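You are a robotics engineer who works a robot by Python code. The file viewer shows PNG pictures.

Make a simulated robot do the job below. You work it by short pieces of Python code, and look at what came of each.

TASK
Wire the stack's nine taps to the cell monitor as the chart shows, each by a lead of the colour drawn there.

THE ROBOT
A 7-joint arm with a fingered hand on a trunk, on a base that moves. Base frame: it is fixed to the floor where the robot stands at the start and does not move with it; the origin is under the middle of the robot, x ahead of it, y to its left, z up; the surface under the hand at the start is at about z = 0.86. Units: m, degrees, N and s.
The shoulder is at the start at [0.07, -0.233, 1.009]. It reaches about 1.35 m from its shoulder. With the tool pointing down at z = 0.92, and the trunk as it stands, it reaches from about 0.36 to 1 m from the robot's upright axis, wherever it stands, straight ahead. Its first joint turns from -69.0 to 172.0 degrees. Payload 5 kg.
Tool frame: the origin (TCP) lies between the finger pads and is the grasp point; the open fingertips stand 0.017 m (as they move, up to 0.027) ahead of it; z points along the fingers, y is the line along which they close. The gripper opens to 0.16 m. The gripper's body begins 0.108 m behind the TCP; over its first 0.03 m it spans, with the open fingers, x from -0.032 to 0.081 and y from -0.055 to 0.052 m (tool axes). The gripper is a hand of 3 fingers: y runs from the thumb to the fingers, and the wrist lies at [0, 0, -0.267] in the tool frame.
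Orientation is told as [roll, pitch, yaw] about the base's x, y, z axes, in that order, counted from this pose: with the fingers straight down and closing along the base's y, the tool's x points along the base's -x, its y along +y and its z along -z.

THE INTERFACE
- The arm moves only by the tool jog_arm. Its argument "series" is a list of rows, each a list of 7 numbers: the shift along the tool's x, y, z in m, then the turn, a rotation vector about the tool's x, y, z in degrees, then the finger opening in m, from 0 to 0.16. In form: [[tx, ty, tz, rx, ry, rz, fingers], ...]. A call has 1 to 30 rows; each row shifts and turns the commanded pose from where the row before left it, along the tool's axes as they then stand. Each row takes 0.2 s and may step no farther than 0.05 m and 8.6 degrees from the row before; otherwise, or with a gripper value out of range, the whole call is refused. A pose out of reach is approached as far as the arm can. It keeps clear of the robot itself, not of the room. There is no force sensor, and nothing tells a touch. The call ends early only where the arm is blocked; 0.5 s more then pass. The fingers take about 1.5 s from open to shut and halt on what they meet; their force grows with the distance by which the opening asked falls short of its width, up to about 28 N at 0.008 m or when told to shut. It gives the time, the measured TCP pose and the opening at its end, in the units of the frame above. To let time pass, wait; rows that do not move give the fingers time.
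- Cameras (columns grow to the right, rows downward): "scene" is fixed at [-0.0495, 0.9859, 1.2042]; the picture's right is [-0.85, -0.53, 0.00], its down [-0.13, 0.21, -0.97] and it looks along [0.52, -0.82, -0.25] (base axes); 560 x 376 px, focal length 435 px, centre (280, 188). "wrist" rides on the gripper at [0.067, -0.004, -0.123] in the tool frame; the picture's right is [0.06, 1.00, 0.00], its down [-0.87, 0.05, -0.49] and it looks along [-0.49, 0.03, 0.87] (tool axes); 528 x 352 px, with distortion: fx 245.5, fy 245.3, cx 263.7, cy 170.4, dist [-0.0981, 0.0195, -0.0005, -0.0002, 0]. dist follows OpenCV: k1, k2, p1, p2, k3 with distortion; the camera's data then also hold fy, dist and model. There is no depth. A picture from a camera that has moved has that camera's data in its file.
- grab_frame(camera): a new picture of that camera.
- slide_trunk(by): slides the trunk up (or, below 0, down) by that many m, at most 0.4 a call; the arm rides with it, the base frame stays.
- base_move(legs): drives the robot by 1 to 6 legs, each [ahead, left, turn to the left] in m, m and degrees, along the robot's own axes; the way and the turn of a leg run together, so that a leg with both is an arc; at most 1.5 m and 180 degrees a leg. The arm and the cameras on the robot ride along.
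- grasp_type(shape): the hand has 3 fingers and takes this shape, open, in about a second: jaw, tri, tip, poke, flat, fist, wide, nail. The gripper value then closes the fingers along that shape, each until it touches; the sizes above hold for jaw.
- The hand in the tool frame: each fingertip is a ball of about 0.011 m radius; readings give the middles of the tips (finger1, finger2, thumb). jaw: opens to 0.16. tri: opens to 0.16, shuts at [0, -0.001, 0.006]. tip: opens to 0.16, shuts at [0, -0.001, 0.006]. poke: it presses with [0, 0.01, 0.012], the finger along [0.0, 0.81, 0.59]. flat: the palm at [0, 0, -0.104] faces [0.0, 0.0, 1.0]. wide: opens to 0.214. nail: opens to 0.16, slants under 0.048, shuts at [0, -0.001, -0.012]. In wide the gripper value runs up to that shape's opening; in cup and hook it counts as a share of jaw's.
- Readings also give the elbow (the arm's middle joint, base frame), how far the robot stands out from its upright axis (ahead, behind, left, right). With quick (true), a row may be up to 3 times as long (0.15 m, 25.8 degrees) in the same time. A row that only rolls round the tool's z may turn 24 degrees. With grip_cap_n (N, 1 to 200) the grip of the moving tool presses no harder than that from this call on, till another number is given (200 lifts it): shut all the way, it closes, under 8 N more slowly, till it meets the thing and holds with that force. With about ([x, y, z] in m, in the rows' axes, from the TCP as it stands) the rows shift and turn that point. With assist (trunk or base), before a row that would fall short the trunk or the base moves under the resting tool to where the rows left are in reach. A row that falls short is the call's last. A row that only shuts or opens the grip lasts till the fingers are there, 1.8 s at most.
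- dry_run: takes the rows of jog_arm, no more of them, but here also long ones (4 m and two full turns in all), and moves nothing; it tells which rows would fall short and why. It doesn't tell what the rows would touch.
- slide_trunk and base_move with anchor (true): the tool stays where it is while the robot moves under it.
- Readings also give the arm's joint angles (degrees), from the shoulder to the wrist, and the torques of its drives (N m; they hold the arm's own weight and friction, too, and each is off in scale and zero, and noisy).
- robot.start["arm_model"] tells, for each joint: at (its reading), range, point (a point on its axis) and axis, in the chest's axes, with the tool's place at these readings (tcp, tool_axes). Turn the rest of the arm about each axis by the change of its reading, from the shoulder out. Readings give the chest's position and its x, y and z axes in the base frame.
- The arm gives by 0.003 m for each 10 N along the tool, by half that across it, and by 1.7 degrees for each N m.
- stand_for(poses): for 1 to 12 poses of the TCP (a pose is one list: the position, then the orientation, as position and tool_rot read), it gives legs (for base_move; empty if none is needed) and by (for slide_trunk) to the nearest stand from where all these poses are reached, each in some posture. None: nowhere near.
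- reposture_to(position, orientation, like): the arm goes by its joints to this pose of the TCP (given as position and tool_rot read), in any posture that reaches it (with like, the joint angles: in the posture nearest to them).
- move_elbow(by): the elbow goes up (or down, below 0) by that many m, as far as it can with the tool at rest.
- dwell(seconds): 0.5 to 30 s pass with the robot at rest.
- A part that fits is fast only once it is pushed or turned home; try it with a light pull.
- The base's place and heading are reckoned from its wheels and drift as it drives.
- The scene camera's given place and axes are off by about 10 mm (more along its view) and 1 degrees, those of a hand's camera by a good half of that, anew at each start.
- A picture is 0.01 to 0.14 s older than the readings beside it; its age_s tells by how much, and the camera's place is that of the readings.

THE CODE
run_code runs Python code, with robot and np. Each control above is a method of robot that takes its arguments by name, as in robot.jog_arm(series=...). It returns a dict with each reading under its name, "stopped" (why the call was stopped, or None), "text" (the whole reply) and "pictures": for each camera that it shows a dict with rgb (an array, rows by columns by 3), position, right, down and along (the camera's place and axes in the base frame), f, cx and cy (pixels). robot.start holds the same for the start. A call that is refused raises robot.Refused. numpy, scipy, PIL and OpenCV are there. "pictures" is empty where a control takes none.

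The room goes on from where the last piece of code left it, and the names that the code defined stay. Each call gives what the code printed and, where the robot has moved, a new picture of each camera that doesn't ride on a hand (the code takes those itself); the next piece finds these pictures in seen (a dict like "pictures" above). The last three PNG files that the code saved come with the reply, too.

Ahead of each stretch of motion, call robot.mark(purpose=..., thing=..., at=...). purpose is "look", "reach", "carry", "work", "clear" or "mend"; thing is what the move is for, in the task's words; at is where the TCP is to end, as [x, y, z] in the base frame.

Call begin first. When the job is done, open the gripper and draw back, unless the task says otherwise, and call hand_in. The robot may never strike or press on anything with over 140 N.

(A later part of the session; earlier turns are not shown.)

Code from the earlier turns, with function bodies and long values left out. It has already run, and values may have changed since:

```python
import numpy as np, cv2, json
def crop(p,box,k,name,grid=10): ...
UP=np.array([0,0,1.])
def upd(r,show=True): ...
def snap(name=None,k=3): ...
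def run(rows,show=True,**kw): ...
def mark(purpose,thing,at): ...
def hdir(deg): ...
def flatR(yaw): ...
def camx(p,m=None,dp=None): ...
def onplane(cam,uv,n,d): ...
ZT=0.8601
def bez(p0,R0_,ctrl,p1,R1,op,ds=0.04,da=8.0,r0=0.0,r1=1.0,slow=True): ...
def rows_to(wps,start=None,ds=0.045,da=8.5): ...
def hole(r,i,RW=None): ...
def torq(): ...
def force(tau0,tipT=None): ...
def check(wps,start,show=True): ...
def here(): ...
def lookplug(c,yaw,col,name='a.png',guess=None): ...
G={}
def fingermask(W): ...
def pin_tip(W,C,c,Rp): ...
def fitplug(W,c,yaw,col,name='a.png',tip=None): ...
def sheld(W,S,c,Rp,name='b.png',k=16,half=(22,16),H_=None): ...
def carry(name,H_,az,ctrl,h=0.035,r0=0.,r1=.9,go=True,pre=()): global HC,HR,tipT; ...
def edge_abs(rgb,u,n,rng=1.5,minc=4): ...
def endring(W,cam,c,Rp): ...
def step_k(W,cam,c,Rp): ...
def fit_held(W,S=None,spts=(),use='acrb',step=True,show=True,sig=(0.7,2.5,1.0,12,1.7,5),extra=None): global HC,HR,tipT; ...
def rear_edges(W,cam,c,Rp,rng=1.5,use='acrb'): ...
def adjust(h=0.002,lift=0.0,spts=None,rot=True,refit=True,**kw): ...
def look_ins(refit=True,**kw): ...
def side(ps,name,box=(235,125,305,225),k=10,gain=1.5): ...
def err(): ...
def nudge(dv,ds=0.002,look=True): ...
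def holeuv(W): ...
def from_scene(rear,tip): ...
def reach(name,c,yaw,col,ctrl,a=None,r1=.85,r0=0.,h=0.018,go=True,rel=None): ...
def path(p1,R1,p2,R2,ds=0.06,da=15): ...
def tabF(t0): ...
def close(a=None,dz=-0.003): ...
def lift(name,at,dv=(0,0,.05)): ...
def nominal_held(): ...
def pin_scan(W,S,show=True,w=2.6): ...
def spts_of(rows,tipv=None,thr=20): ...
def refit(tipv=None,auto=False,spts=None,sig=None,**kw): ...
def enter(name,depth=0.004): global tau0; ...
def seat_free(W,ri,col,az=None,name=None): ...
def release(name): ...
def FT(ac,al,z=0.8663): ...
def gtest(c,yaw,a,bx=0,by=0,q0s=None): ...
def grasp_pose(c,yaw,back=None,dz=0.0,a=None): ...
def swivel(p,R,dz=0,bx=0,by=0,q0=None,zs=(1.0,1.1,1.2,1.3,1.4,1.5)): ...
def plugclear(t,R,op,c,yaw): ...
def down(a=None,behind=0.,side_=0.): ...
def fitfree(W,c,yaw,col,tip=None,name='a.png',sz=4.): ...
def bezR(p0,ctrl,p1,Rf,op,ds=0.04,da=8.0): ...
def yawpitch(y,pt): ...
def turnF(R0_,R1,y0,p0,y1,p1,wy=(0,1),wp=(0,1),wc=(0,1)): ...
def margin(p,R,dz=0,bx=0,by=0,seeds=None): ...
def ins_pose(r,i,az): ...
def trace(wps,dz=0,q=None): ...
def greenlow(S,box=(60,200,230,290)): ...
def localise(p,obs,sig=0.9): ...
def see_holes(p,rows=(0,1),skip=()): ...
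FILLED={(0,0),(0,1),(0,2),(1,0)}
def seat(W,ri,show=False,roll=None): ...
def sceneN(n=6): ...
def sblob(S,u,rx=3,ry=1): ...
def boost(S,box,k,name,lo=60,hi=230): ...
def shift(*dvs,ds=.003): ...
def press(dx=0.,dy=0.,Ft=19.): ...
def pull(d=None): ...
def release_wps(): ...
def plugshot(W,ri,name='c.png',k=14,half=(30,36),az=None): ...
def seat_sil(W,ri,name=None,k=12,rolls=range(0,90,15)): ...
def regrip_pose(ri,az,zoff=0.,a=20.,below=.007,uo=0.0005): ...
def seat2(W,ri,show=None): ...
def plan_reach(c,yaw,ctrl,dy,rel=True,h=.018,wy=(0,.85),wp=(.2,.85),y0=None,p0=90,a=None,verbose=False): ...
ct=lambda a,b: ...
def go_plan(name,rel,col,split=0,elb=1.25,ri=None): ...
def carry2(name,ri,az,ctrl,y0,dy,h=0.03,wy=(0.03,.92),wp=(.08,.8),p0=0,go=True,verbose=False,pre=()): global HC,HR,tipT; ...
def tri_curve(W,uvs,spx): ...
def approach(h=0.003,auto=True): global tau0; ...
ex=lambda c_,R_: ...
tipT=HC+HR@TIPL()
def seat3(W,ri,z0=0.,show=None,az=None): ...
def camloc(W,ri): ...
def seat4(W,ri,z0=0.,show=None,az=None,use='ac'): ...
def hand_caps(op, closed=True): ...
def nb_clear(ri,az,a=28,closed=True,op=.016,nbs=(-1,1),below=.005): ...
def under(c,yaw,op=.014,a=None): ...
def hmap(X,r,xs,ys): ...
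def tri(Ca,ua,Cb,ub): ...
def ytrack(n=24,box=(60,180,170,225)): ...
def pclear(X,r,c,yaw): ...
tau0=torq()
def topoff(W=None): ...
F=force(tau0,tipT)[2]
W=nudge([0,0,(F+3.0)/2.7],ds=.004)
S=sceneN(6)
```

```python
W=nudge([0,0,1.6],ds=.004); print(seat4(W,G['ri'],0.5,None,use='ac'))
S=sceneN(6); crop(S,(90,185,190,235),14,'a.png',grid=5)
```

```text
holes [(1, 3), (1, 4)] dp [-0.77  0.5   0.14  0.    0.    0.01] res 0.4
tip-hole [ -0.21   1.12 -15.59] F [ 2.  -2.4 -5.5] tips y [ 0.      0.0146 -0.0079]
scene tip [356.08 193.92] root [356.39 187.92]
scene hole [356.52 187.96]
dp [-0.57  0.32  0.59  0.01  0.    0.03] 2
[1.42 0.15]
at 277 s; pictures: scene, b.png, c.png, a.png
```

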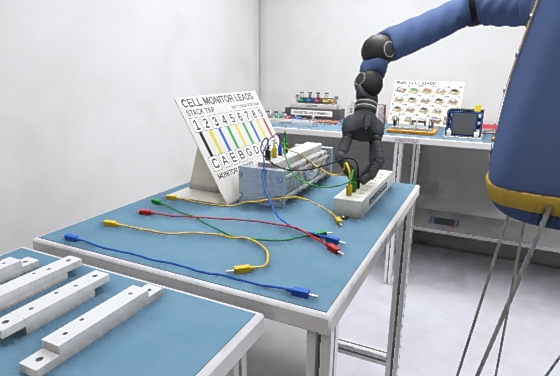

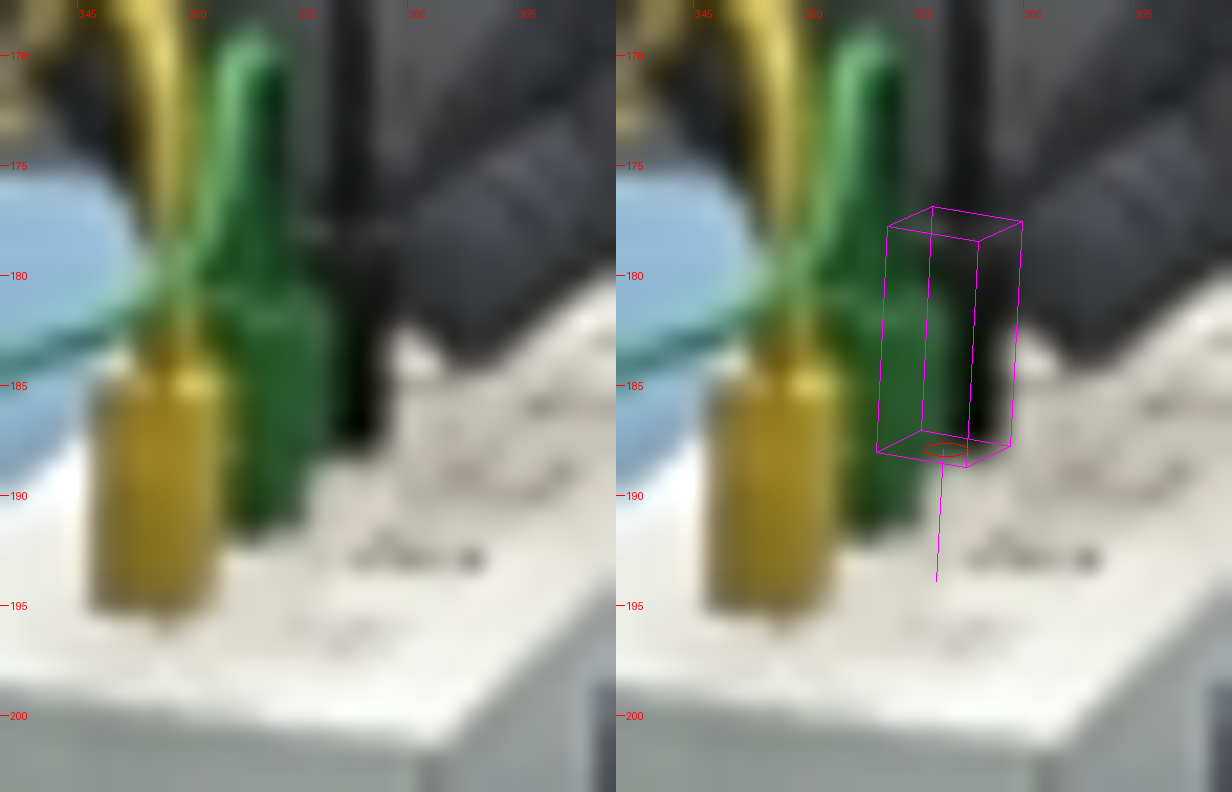

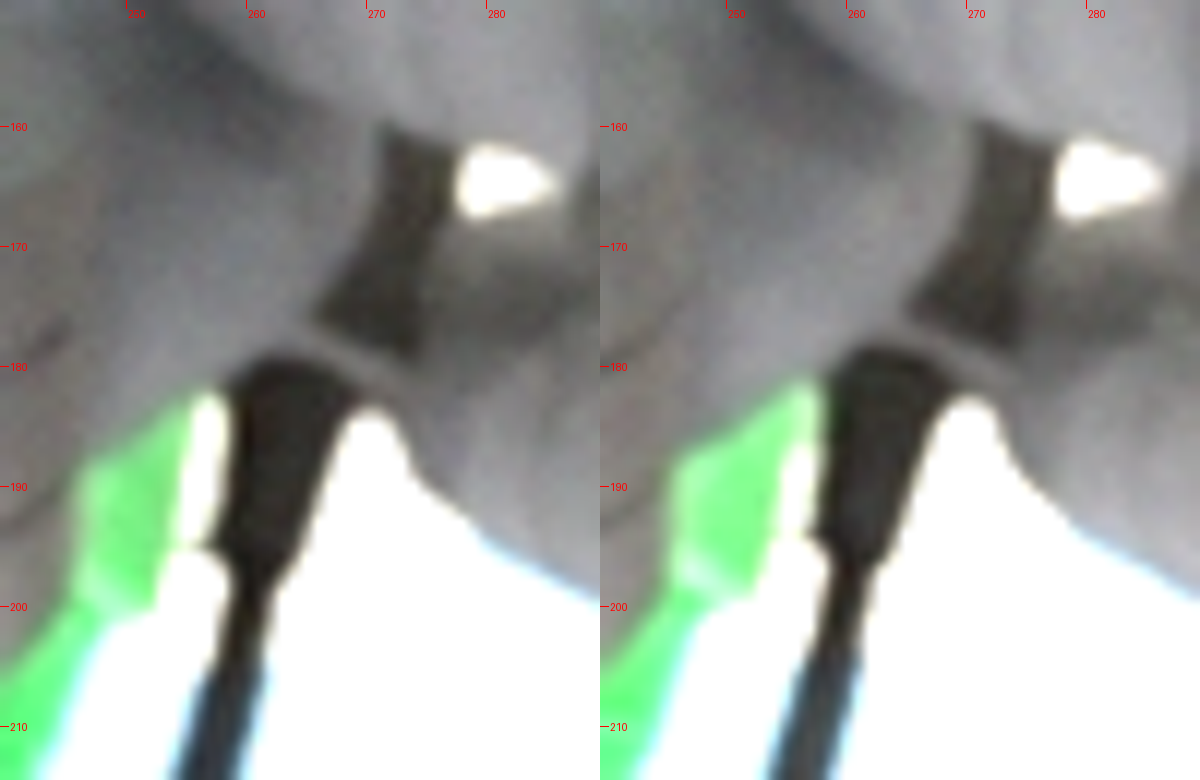

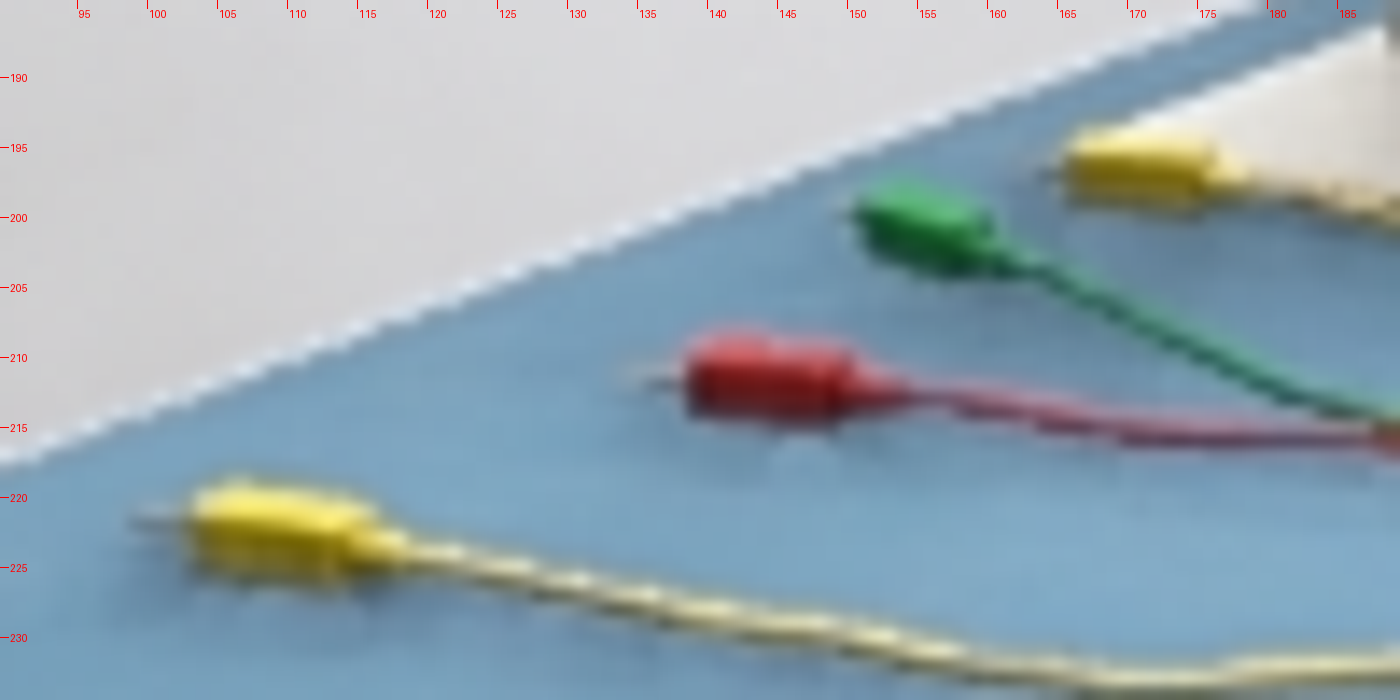

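```python
cRf,yRf=from_scene((148.5,212),(133.8,211.2)); cGf,yGf=from_scene((158.7,202),(148.8,199.3)); cY3r,yY3r=from_scene((114.3,223),(98.8,221.7)); cY1f,yY1f=from_scene((175,197),(163,196.5))
print(cRf,yRf,cGf,yGf,cY3r,yY3r,cY1f,yY1f)
for c_,y_ in ((cRf,yRf),(np.array([.785,.345,0]),5),(np.array([.785,.335,0]),8),(np.array([.785,.355,0]),-10)):
    X,r_=under(c_,y_); print(c_,y_,'Y3r',pclear(X,r_,cY3r,yY3r),'G1f',pclear(X,r_,cGf,yGf))
X,r_=under(cGf,yGf); print('G grasp: R there',pclear(X,r_,np.array([.785,.345]),5),'Y1f',pclear(X,r_,cY1f,yY1f))
def go_plan(name,rel,col,split=0,elb=1.25,ri=None,lim=0.9):
    pre,wps,pg,c,yaw=G['plan']
    if pre:
        mark('clear',rel,pre[-1][0]); run(rows_to(pre,start=here()),False); W=snap(); G['Wrel']=W; localise(W,see_holes(W)); G['plan']=([],wps,pg,c,yaw)
        if ri is not None:
            try: y=seat_sil(W,ri,'c.png')
            except Exception as e: print('seat_sil',e); y=[9]
            if abs(y[0])>lim: print('NOT SURE - stopped'); return None
    mark('reach',name,pg); n=len(wps)-split; r=run(rows_to(wps[:n],start=here(),ds=.0499,da=8.59)); print('elbow',r['elbow'])
    if r['stopped']: return None
    if split:
        G['Wmid']=snap()
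        if r['elbow'][2]<elb-.04: r=upd(robot.move_elbow(by=float(round(elb-r['elbow'][2],3)))); print('elbow',r['elbow']); snap()
        r=run(rows_to(wps[n:],start=here(),ds=.0499,da=8.59)); print('elbow',r['elbow'])
    W=lookplug(c,yaw,col); crop(W,(0,0,528,352),2,'b.png',grid=20); return W
plan_reach(cRf,yRf,lambda a,b:[a+[.03,.0,.17],b+[-.12,0,.24]],+1,rel=True,wy=(.1,.9),wp=(.15,.9),verbose=True)
```

```text
len 0.037
len 0.0391
len 0.038
len 0.0331
[0.7401 0.336  0.8663] 24.540799799788417 [0.782  0.2625 0.8663] -2.922620078955701 [0.7448 0.4288 0.8663] 20.99130856940984 [0.7759 0.2121 0.8663] 25.935781894449345
[0.7401 0.336  0.8663] 24.540799799788417 Y3r 53.9 G1f 26.7
[0.785 0.345 0.   ] 5 Y3r 15.1 G1f 25.5
[0.785 0.335 0.   ] 8 Y3r 27.9 G1f 17.1
[0.785 0.355 0.   ] -10 Y3r -5.9 G1f 42.7
G grasp: R there 28.9 Y1f 7.5
{'stack': (0.08, 'j5'), 'mon': (0.067, 'f1'), 'chart': (0.06, 'f2P'), 'table': (0.006, 'thP')} ik 0.0 [ 100.    5. -138.  101.   -8.  -53. -156.]
3 22 every row is in reach
[ 0.36 -0.05  1.  ] [ 111.   65. -118.  133.  -54.   18.  -53.] el [ 0.17 -0.58  1.41] 0.0
[ 0.38 -0.04  1.03] [ 111.   64. -114.  132.  -56.   21.  -50.] el [ 0.18 -0.57  1.41] 0.0
[ 0.4  -0.02  1.06] [ 111.   59. -110.  129.  -58.   25.  -54.] el [ 0.22 -0.54  1.43] 0.0
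[0.41 0.01 1.07] [ 112.   52. -109.  127.  -62.   26.  -56.] el [ 0.27 -0.5   1.46] 0.0
[0.43 0.03 1.08] [ 114.   45. -108.  125.  -66.   26.  -59.] el [ 0.31 -0.45  1.49] 0.0
[0.44 0.05 1.09] [ 116.   39. -109.  122.  -68.   25.  -62.] el [ 0.34 -0.4   1.52] 0.0
[0.46 0.08 1.09] [ 117.   32. -110.  120.  -70.   24.  -66.] el [ 0.37 -0.35  1.54] 0.0
[0.48 0.1  1.09] [ 119.   26. -112.  118.  -71.   22.  -69.] el [ 0.38 -0.3   1.57] 0.0
[0.5  0.13 1.09] [ 121.   21. -113.  117.  -71.   19.  -73.] el [ 0.39 -0.25  1.59] 0.0
[0.51 0.15 1.09] [ 122.   16. -115.  115.  -71.   16.  -76.] el [ 0.4 -0.2  1.6] 0.0
[0.53 0.17 1.08] [ 123.   11. -116.  114.  -70.   11.  -79.] el [ 0.4  -0.16  1.61] 0.0
[0.55 0.2  1.08] [ 123.    8. -118.  114.  -70.    6.  -82.] el [ 0.4  -0.12  1.62] 0.0
[0.57 0.22 1.07] [ 123.    5. -119.  113.  -69.   -1.  -86.] el [ 0.41 -0.09  1.62] 0.0
[0.58 0.24 1.06] [ 122.    2. -120.  113.  -68.   -8.  -89.] el [ 0.41 -0.07  1.61] 0.0
[0.6  0.26 1.05] [ 120.    1. -121.  113.  -66.  -16.  -93.] el [ 0.42 -0.06  1.59] 0.0
[0.62 0.28 1.03] [ 117.    1. -122.  113.  -64.  -25.  -97.] el [ 0.43 -0.05  1.57] 0.0
[0.64 0.29 1.01] [ 114.    1. -123.  113.  -61.  -35. -104.] el [ 0.44 -0.06  1.54] 0.0
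[0.66 0.31 0.99] [ 110.    4. -124.  112.  -54.  -45. -115.] el [ 0.46 -0.09  1.5 ] 0.0
[0.67 0.32 0.97] [ 106.    7. -127.  111.  -39.  -53. -133.] el [ 0.47 -0.12  1.46] 0.0
[0.69 0.33 0.95] [ 105.    7. -134.  109.  -17.  -56. -150.] el [ 0.47 -0.12  1.45] 0.0
[0.71 0.33 0.91] [ 103.    5. -136.  105.  -13.  -55. -153.] el [ 0.47 -0.11  1.42] 0.0
[0.72 0.34 0.9 ] [ 101.    5. -138.  103.  -10.  -54. -154.] el [ 0.48 -0.1   1.41] 0.0
at 277 s; pictures: scene
```

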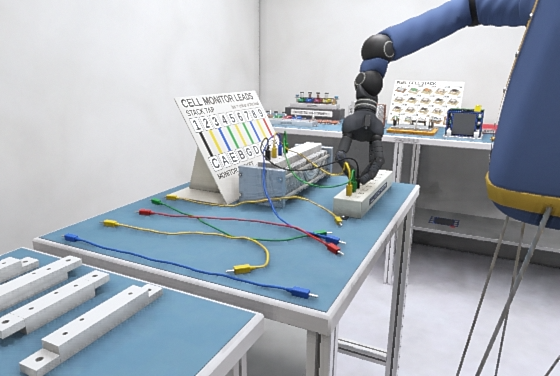

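```python
cRf=cRf+hdir(15)*.002
plan_reach(cRf,15.,lambda a,b:[a+[.02,.0,.19],b+[-.12,0,.25]],+1,rel=True,wy=(.1,.9),wp=(.15,.9))
W=go_plan('red lead, far plug (it lies over the green lead)','black lead plug in socket C','R',ri=(1,2))
```

```text
{'stack': (0.116, 'thP'), 'mon': (0.067, 'f1'), 'chart': (0.068, 'f2P'), 'table': (0.006, 'thP')} ik 0.0 [  97.    3. -131.   99.  -29.  -59. -139.]
3 22 every row is in reach
holes [(1, 3), (1, 4)] dp [-0.11  0.05 -0.01  0.    0.    0.  ] res 0.2
(1, 2) z 0.38 roll 88 tilt -0.6 1.0 bias -0.20 n 44 score 0.18
t 283.5 stop None p [0.7236, 0.3376, 0.8946] rot [40.9, 52.0, -117.3] op 0.0137 q [99.3, 1.9, -131.6, 101.3, -33.0, -59.6, -134.2]
elbow [0.4775, -0.0643, 1.3964]
plug [0.7362 0.3356 0.8663] 18.2 53 rms 0.31 tip [265.9752 139.2735]
at 283 s; pictures: scene, c.png, a.png, b.png
```

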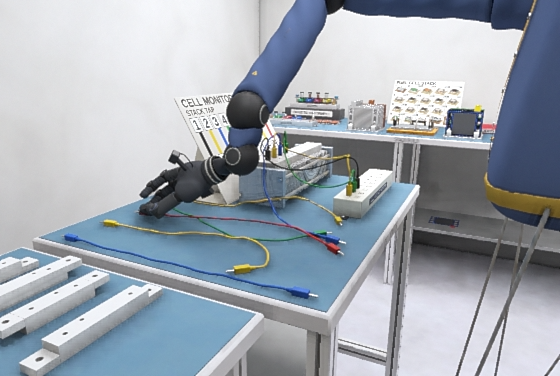

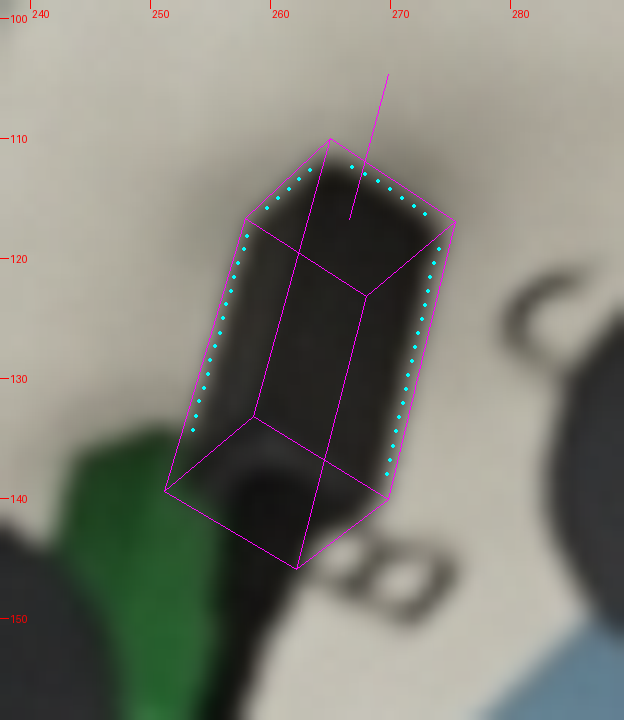

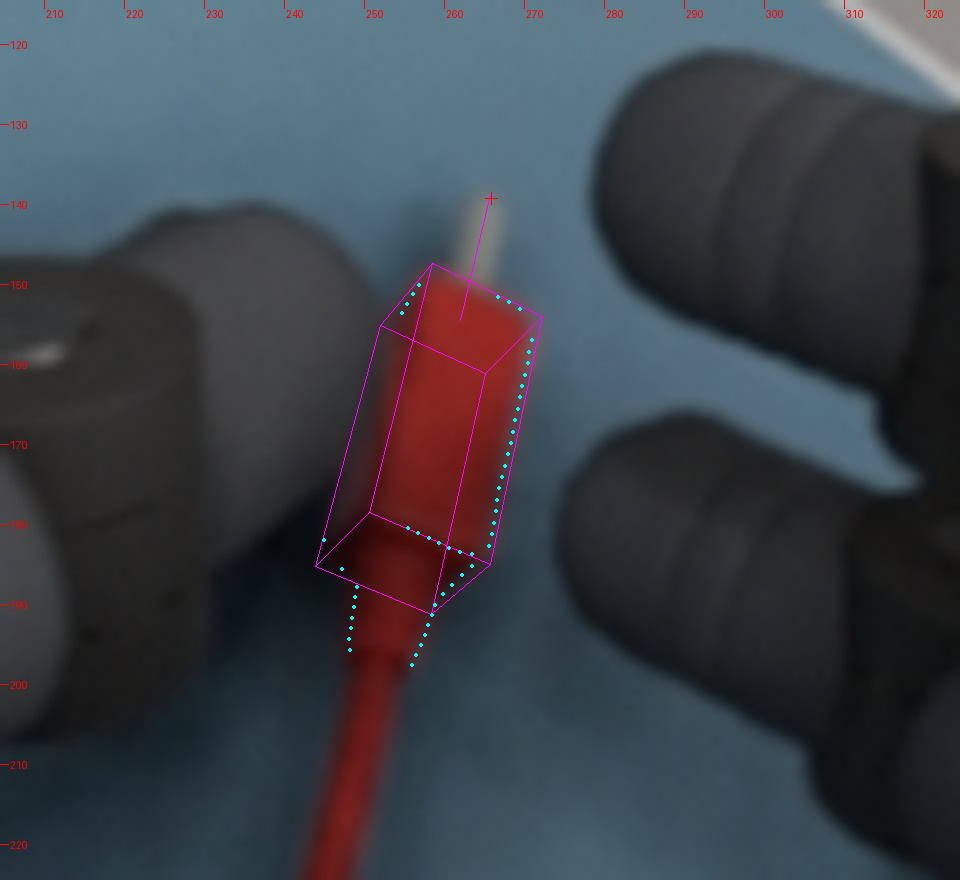

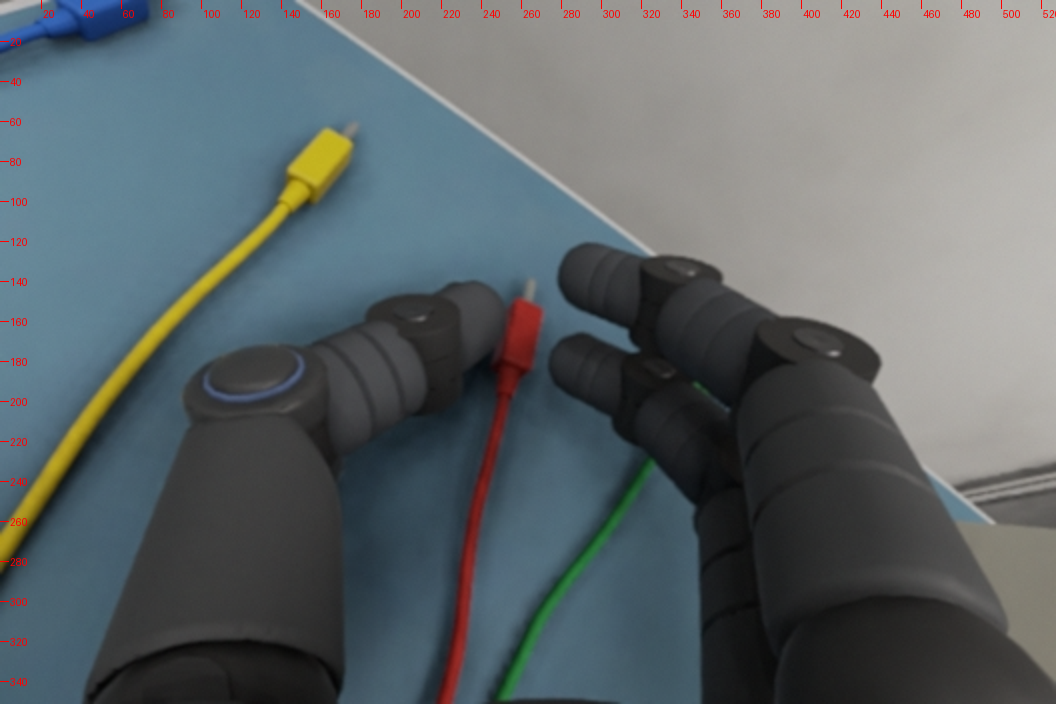

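```python
down(); close()
t,R=here(); cN=np.array([.792,.349,ZT+.0057]); yN=11.
Rn_=flatR(yN)@G['hR'].T; pN=cN-Rn_@G['hc']; pN[2]=grasp_pose(cN,yN,dz=.002)[0][2]
X,r_=under(cN,yN); print('Y3r',pclear(X,r_,cY3r,yY3r),'G1f',pclear(X,r_,cGf,yGf))
wps=[(t+[0,0,.012],R,0.0)]+bez(t+[0,0,.012],R,[t+[.01,0,.025],pN+[0,0,.025]],pN+[0,0,.004],Rn_,0.0,ds=.02)+[(pN,Rn_,0.0)]
mark('carry','red lead (straightened off the green lead)',pN); r=run(rows_to(wps,start=(t,R))); print(np.ravel(r['fingertips']))
S=sceneN(3); crop(S,(200,185,380,290),7,'c.png',grid=10); W=snap('b.png',2)
```

```text
plug [0.7403 0.3357 0.8663] 18.4 53 rms 0.36 tip [272.0455 134.6062]
err (p,s,u) [-3.1  0.9  1.7] F 0.8
closed 0.0069 [ 0.0149  0.0055  0.0042 -0.0149  0.014   0.0047 -0.0008 -0.0117  0.0028] F 24.0 f2 h 0.0106 unmoved plug (p,s,u) [ 11.3  -5.2 -13.5]
Y3r 17.7 G1f 25.3
t 287.7 stop None p [0.7792, 0.3498, 0.8793] rot [41.1, 51.6, -121.4] op 0.0036 q [96.7, -0.7, -130.4, 91.3, -35.1, -55.3, -133.6]
[ 0.0146  0.0027  0.0025 -0.015   0.0153  0.0053  0.0004 -0.0089  0.0031]
at 288 s; pictures: scene, a.png, c.png, b.png
```

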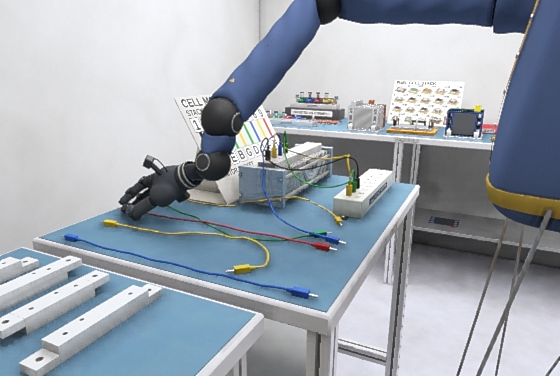

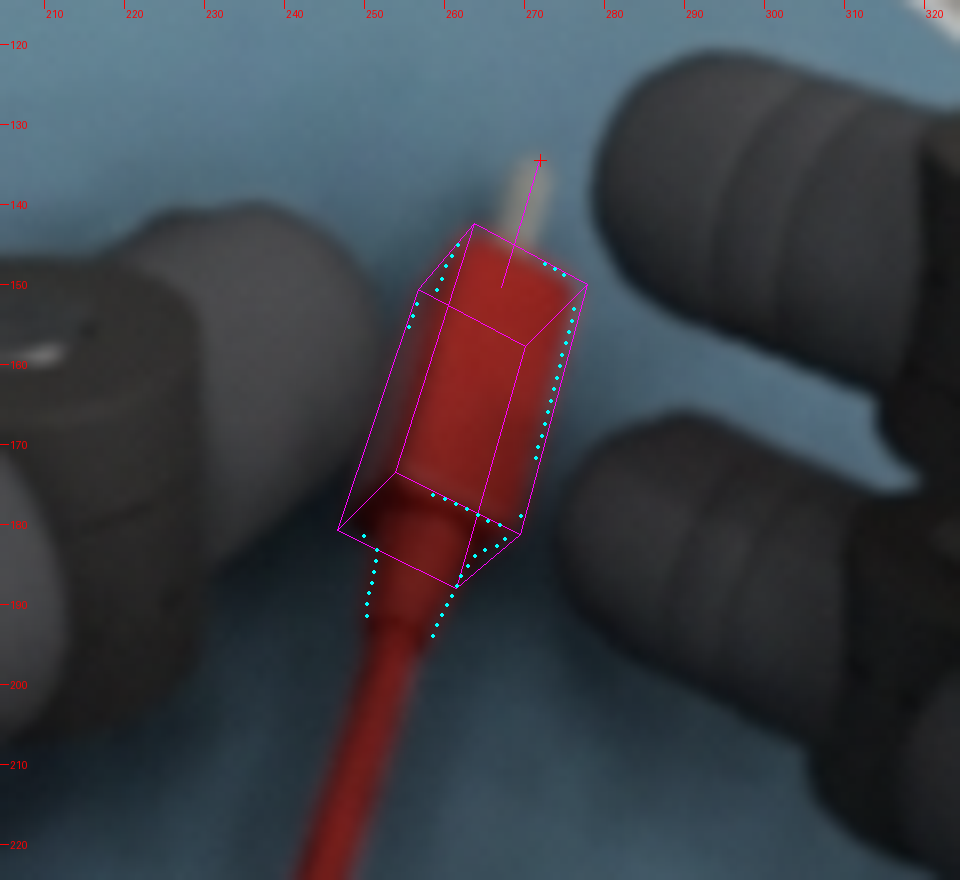

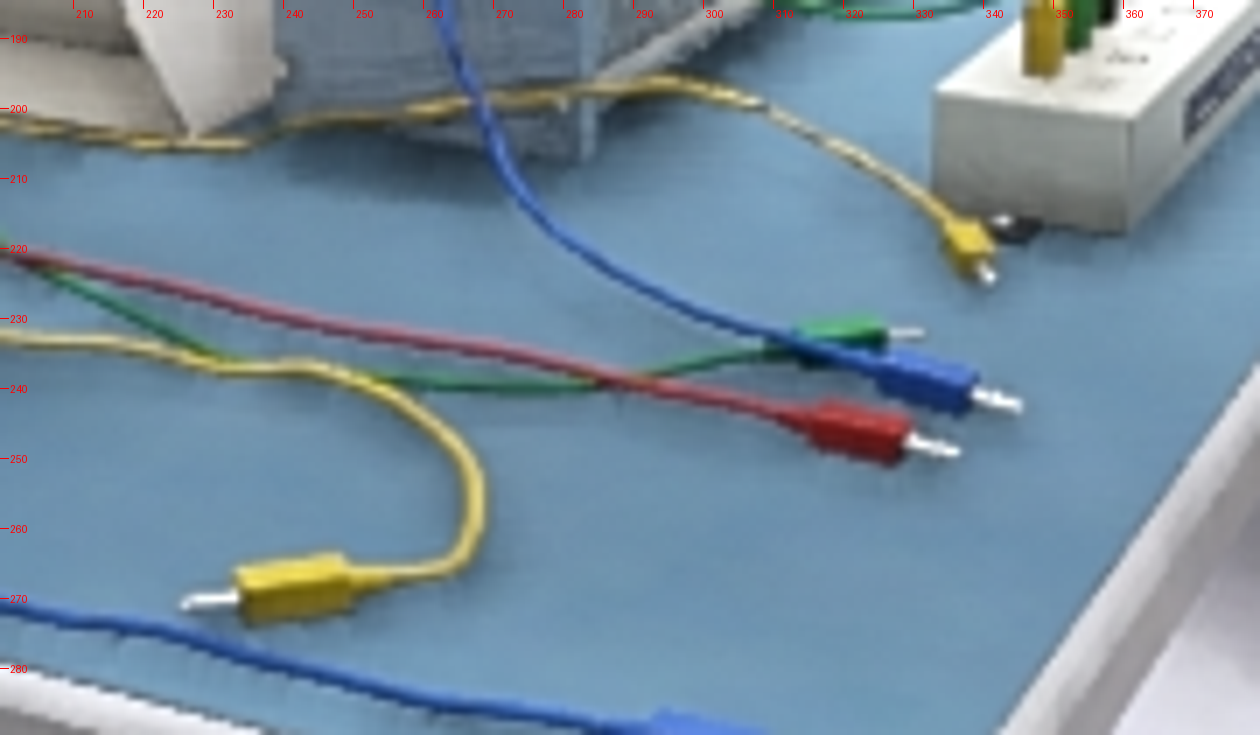

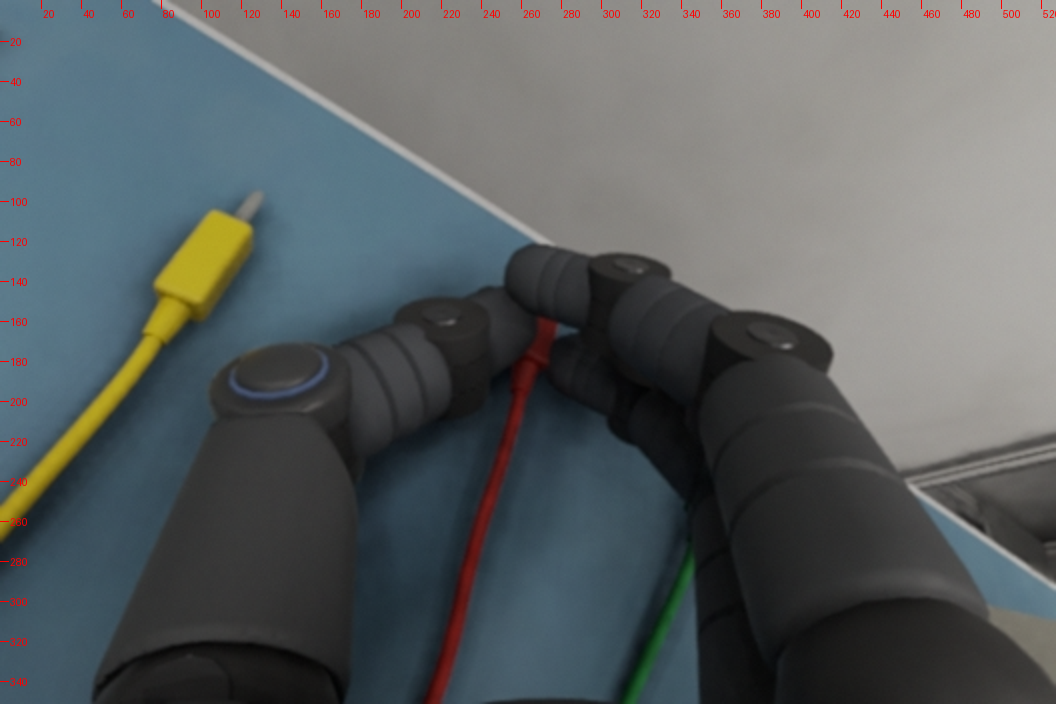

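```python
t,R=here(); pre=[(t+[0,0,.001],R,.014),(t+[0,0,.001],R,.014),(t+[-.004,0,.022],R,.014,.02)]
mark('clear','red lead',pre[-1][0]); run(rows_to(pre,start=(t,R)),False); W=snap('c.png',2)
yGf=-8.
W=reach('green lead, far plug',cGf,yGf,'G',lambda a,b:[a+[0,-.01,.02],b+[0,0.01,.025]]); crop(W,(0,0,528,352),2,'b.png',grid=20)
```

```text
{'stack': (0.108, 'palm'), 'mon': (0.245, 'j6'), 'chart': (0.026, 'f2P'), 'table': (0.006, 'thP')} ik 0.0 [  84.    4. -111.   88.  -71.  -67. -114.]
0 4 every row is in reach
t 290.3 stop None p [0.7639, 0.274, 0.8984] rot [40.4, 51.9, -140.5] op 0.015 q [87.8, 2.3, -113.6, 89.8, -76.6, -63.9, -105.3]
plug [0.7811 0.2614 0.8663] -8.4 69 rms 0.55 tip [272.1492 140.6777]
at 290 s; pictures: scene, c.png, a.png, b.png
```

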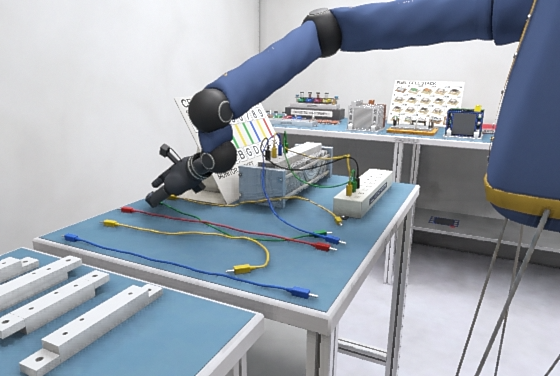

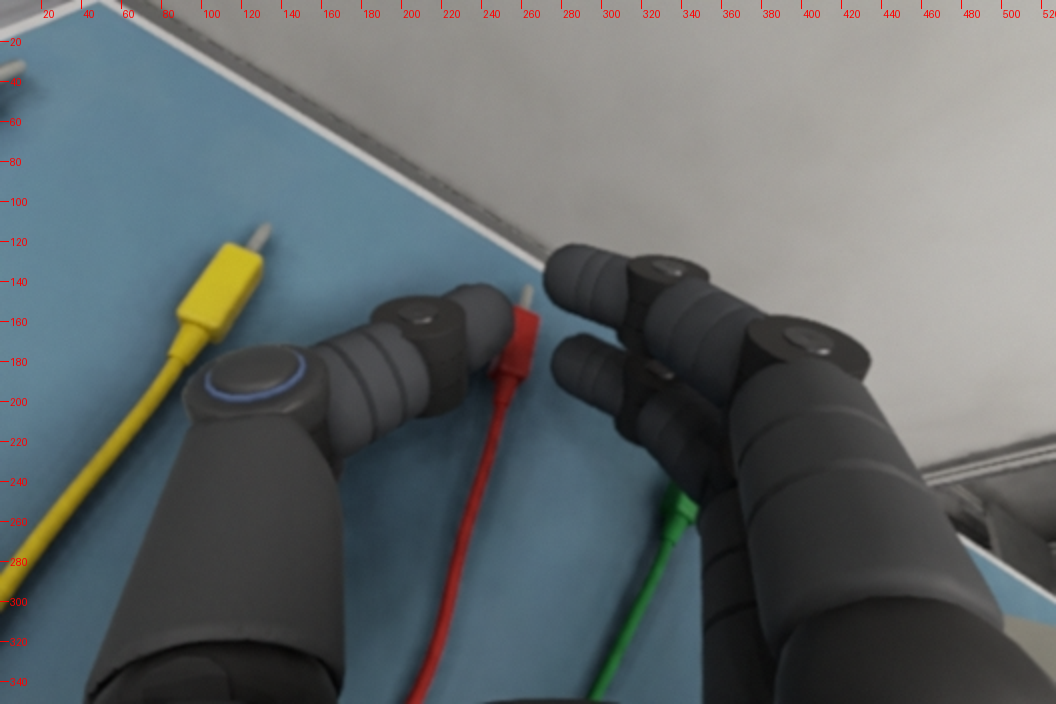

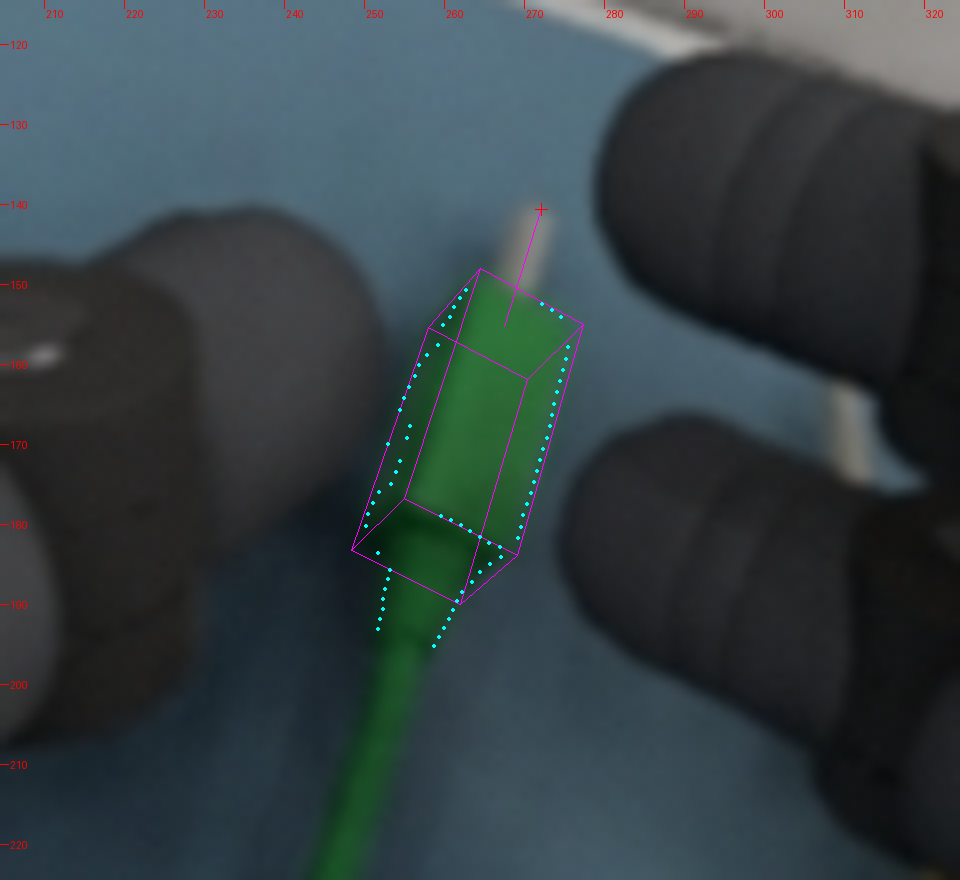

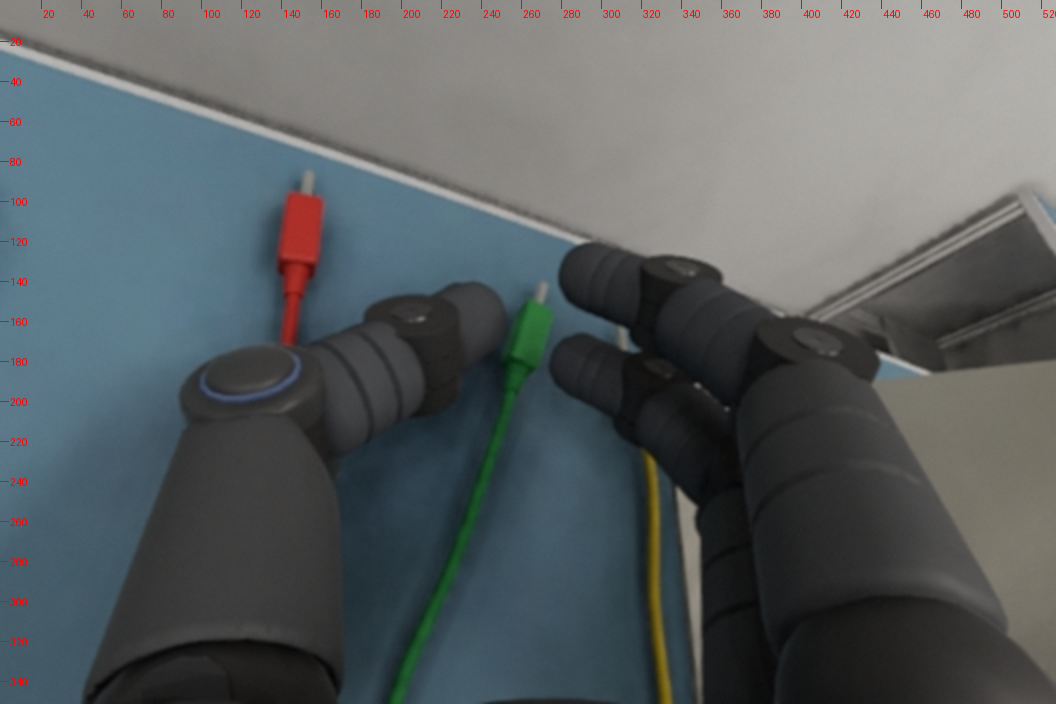

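```python
down(); close(); side([G['Wc']],'c.png',box=(235,140,300,215),k=10,gain=1.8)
```

```text
plug [0.7817 0.2616 0.8663] -7.9 58 rms 0.36 tip [270.6899 135.7936]
err (p,s,u) [-1.9  0.6  2.2] F 0.4
closed 0.0041 [ 0.0143  0.0024  0.003  -0.0153  0.0153  0.0062  0.0001 -0.0085  0.0031] F 21.1 f2 h 0.0099 unmoved plug (p,s,u) [  9.8  -5.1 -12.8]
at 293 s; pictures: scene, a.png, c.png
```

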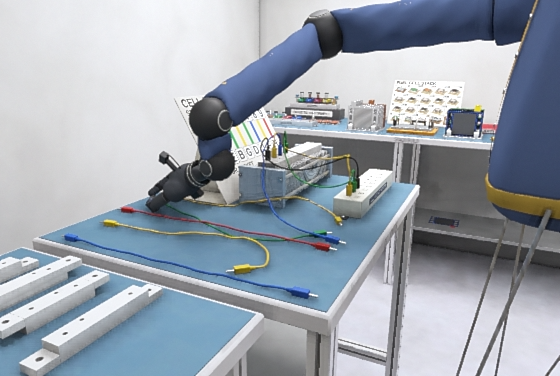

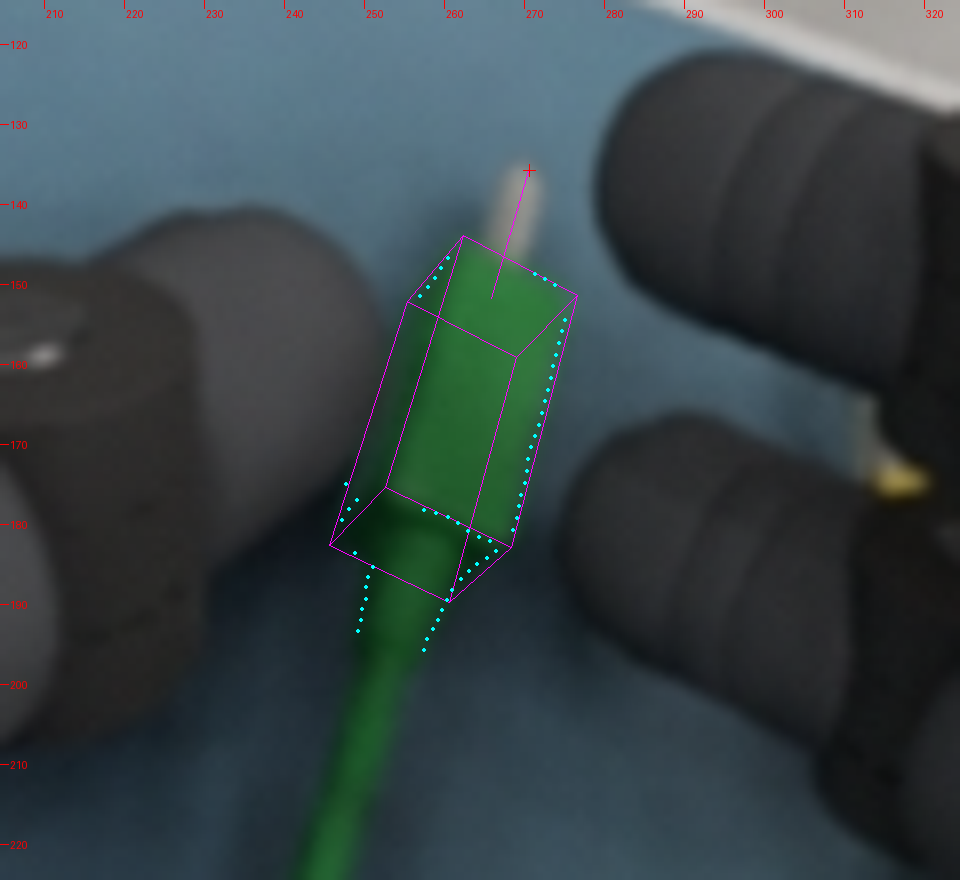

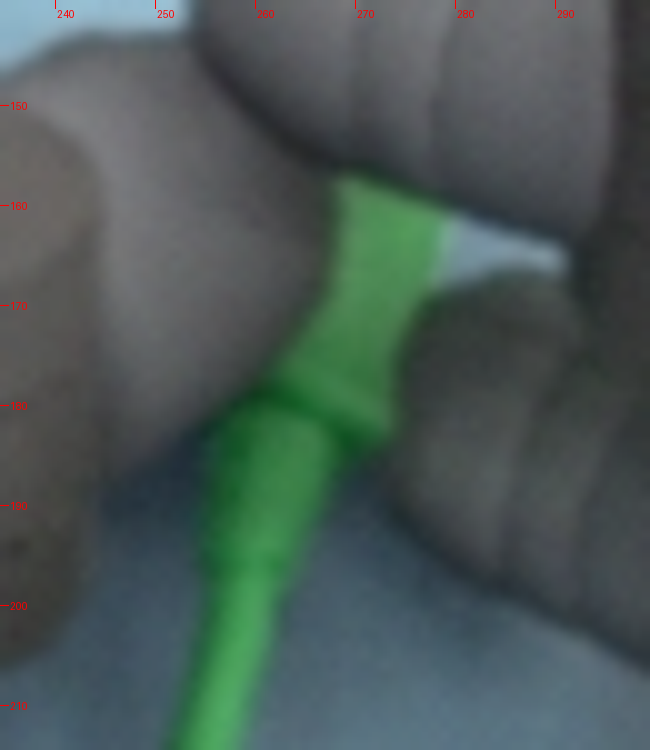

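```python
Wp=G['W']; C=camx(Wp)
print(np.array(onplane(C,[(0,14),(140,54),(280,112)],UP,0.0)).round(2))
print(np.array(onplane(C,[(0,23),(140,66),(280,117)],UP,ZT)).round(3))
t,R=here()
w1=[(t+[0,0,.014],R,0.0)]+bez(t+[0,0,.014],R,[t+[.05,-.002,.03],t+[.13,0,.06]],t+[.165,.005,.15],R,0.0,ds=.03)
check(w1,(t,R)); trace(w1); print(robot.dry_run(series=rows_to(w1,start=(t,R)))['text'].split('\n')[0])
```

```text
[[ 1.7   1.29  0.  ]
 [ 1.81  0.69 -0.  ]
 [ 1.84 -0.17  0.  ]]
[[0.821 0.442 0.861]
 [0.832 0.36  0.861]
 [0.84  0.248 0.861]]
{'stack': (0.108, 'palm'), 'mon': (0.25, 'j6'), 'chart': (0.027, 'f2P'), 'table': (0.022, 'thP')} ik 0.0 [  95.    3. -111.   73.  -55.  -50. -136.]
[0.77 0.27 0.89] [  87.    3. -114.   89.  -72.  -64. -110.] el [ 0.48 -0.07  1.29] 0.0
[0.79 0.27 0.9 ] [  88.    4. -114.   88.  -70.  -64. -113.] el [ 0.48 -0.08  1.29] 0.0
[0.81 0.27 0.91] [  88.    4. -114.   85.  -65.  -62. -118.] el [ 0.48 -0.08  1.3 ] 0.0
[0.84 0.27 0.92] [  89.    4. -114.   83.  -61.  -60. -123.] el [ 0.48 -0.08  1.31] 0.0
[0.86 0.27 0.93] [  90.    4. -113.   81.  -58.  -58. -127.] el [ 0.48 -0.08  1.31] 0.0
[0.88 0.27 0.95] [  91.    4. -113.   78.  -56.  -56. -130.] el [ 0.48 -0.08  1.32] 0.0
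[0.9  0.27 0.97] [  92.    4. -113.   76.  -55.  -54. -132.] el [ 0.48 -0.08  1.33] 0.0
[0.92 0.27 0.99] [  93.    4. -112.   75.  -55.  -52. -134.] el [ 0.48 -0.08  1.35] 0.0
[0.93 0.27 1.02] [  94.    3. -111.   73.  -55.  -50. -135.] el [ 0.48 -0.07  1.36] 0.0
[0.94 0.27 1.03] [  95.    3. -111.   73.  -55.  -50. -136.] el [ 0.48 -0.07  1.36] 0.0
every row is in reach
at 293 s; pictures: scene
```

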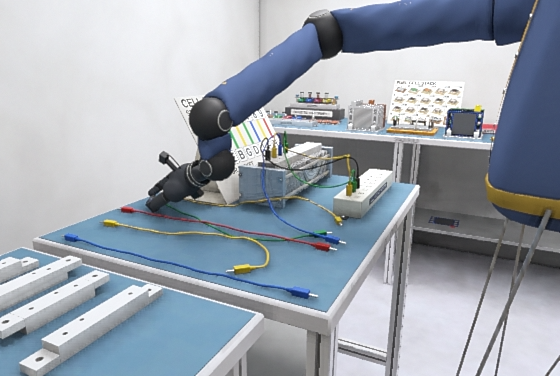

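```python
w1=[(t+[0,0,.014],R,0.0)]+bez(t+[0,0,.014],R,[t+[.05,0,.03],t+[.13,0.003,.06]],t+[.17,.008,.14],R,0.0,ds=.03)
mark('carry','green lead, plug to socket D',hole(1,3)+[0,0,.03]); r=run(rows_to(w1,start=(t,R))); print(np.ravel(r['fingertips']))
S=sceneN(3); crop(S,(140,170,380,290),6,'a.png',grid=10); W=snap('b.png',2); G['Wl']=W; side([G['Wc'],W],'c.png',box=(235,140,300,215),k=10,gain=1.8)
```

```text
t 295.5 stop None p [0.9457, 0.2753, 1.0113] rot [40.3, 51.7, -140.8] op 0.0009 q [97.6, 0.7, -117.2, 71.5, -53.7, -45.5, -130.9]
[ 0.0143  0.0024  0.003  -0.0154  0.015   0.0069  0.0001 -0.0097  0.0032]
at 296 s; pictures: scene, a.png, b.png, c.png
```

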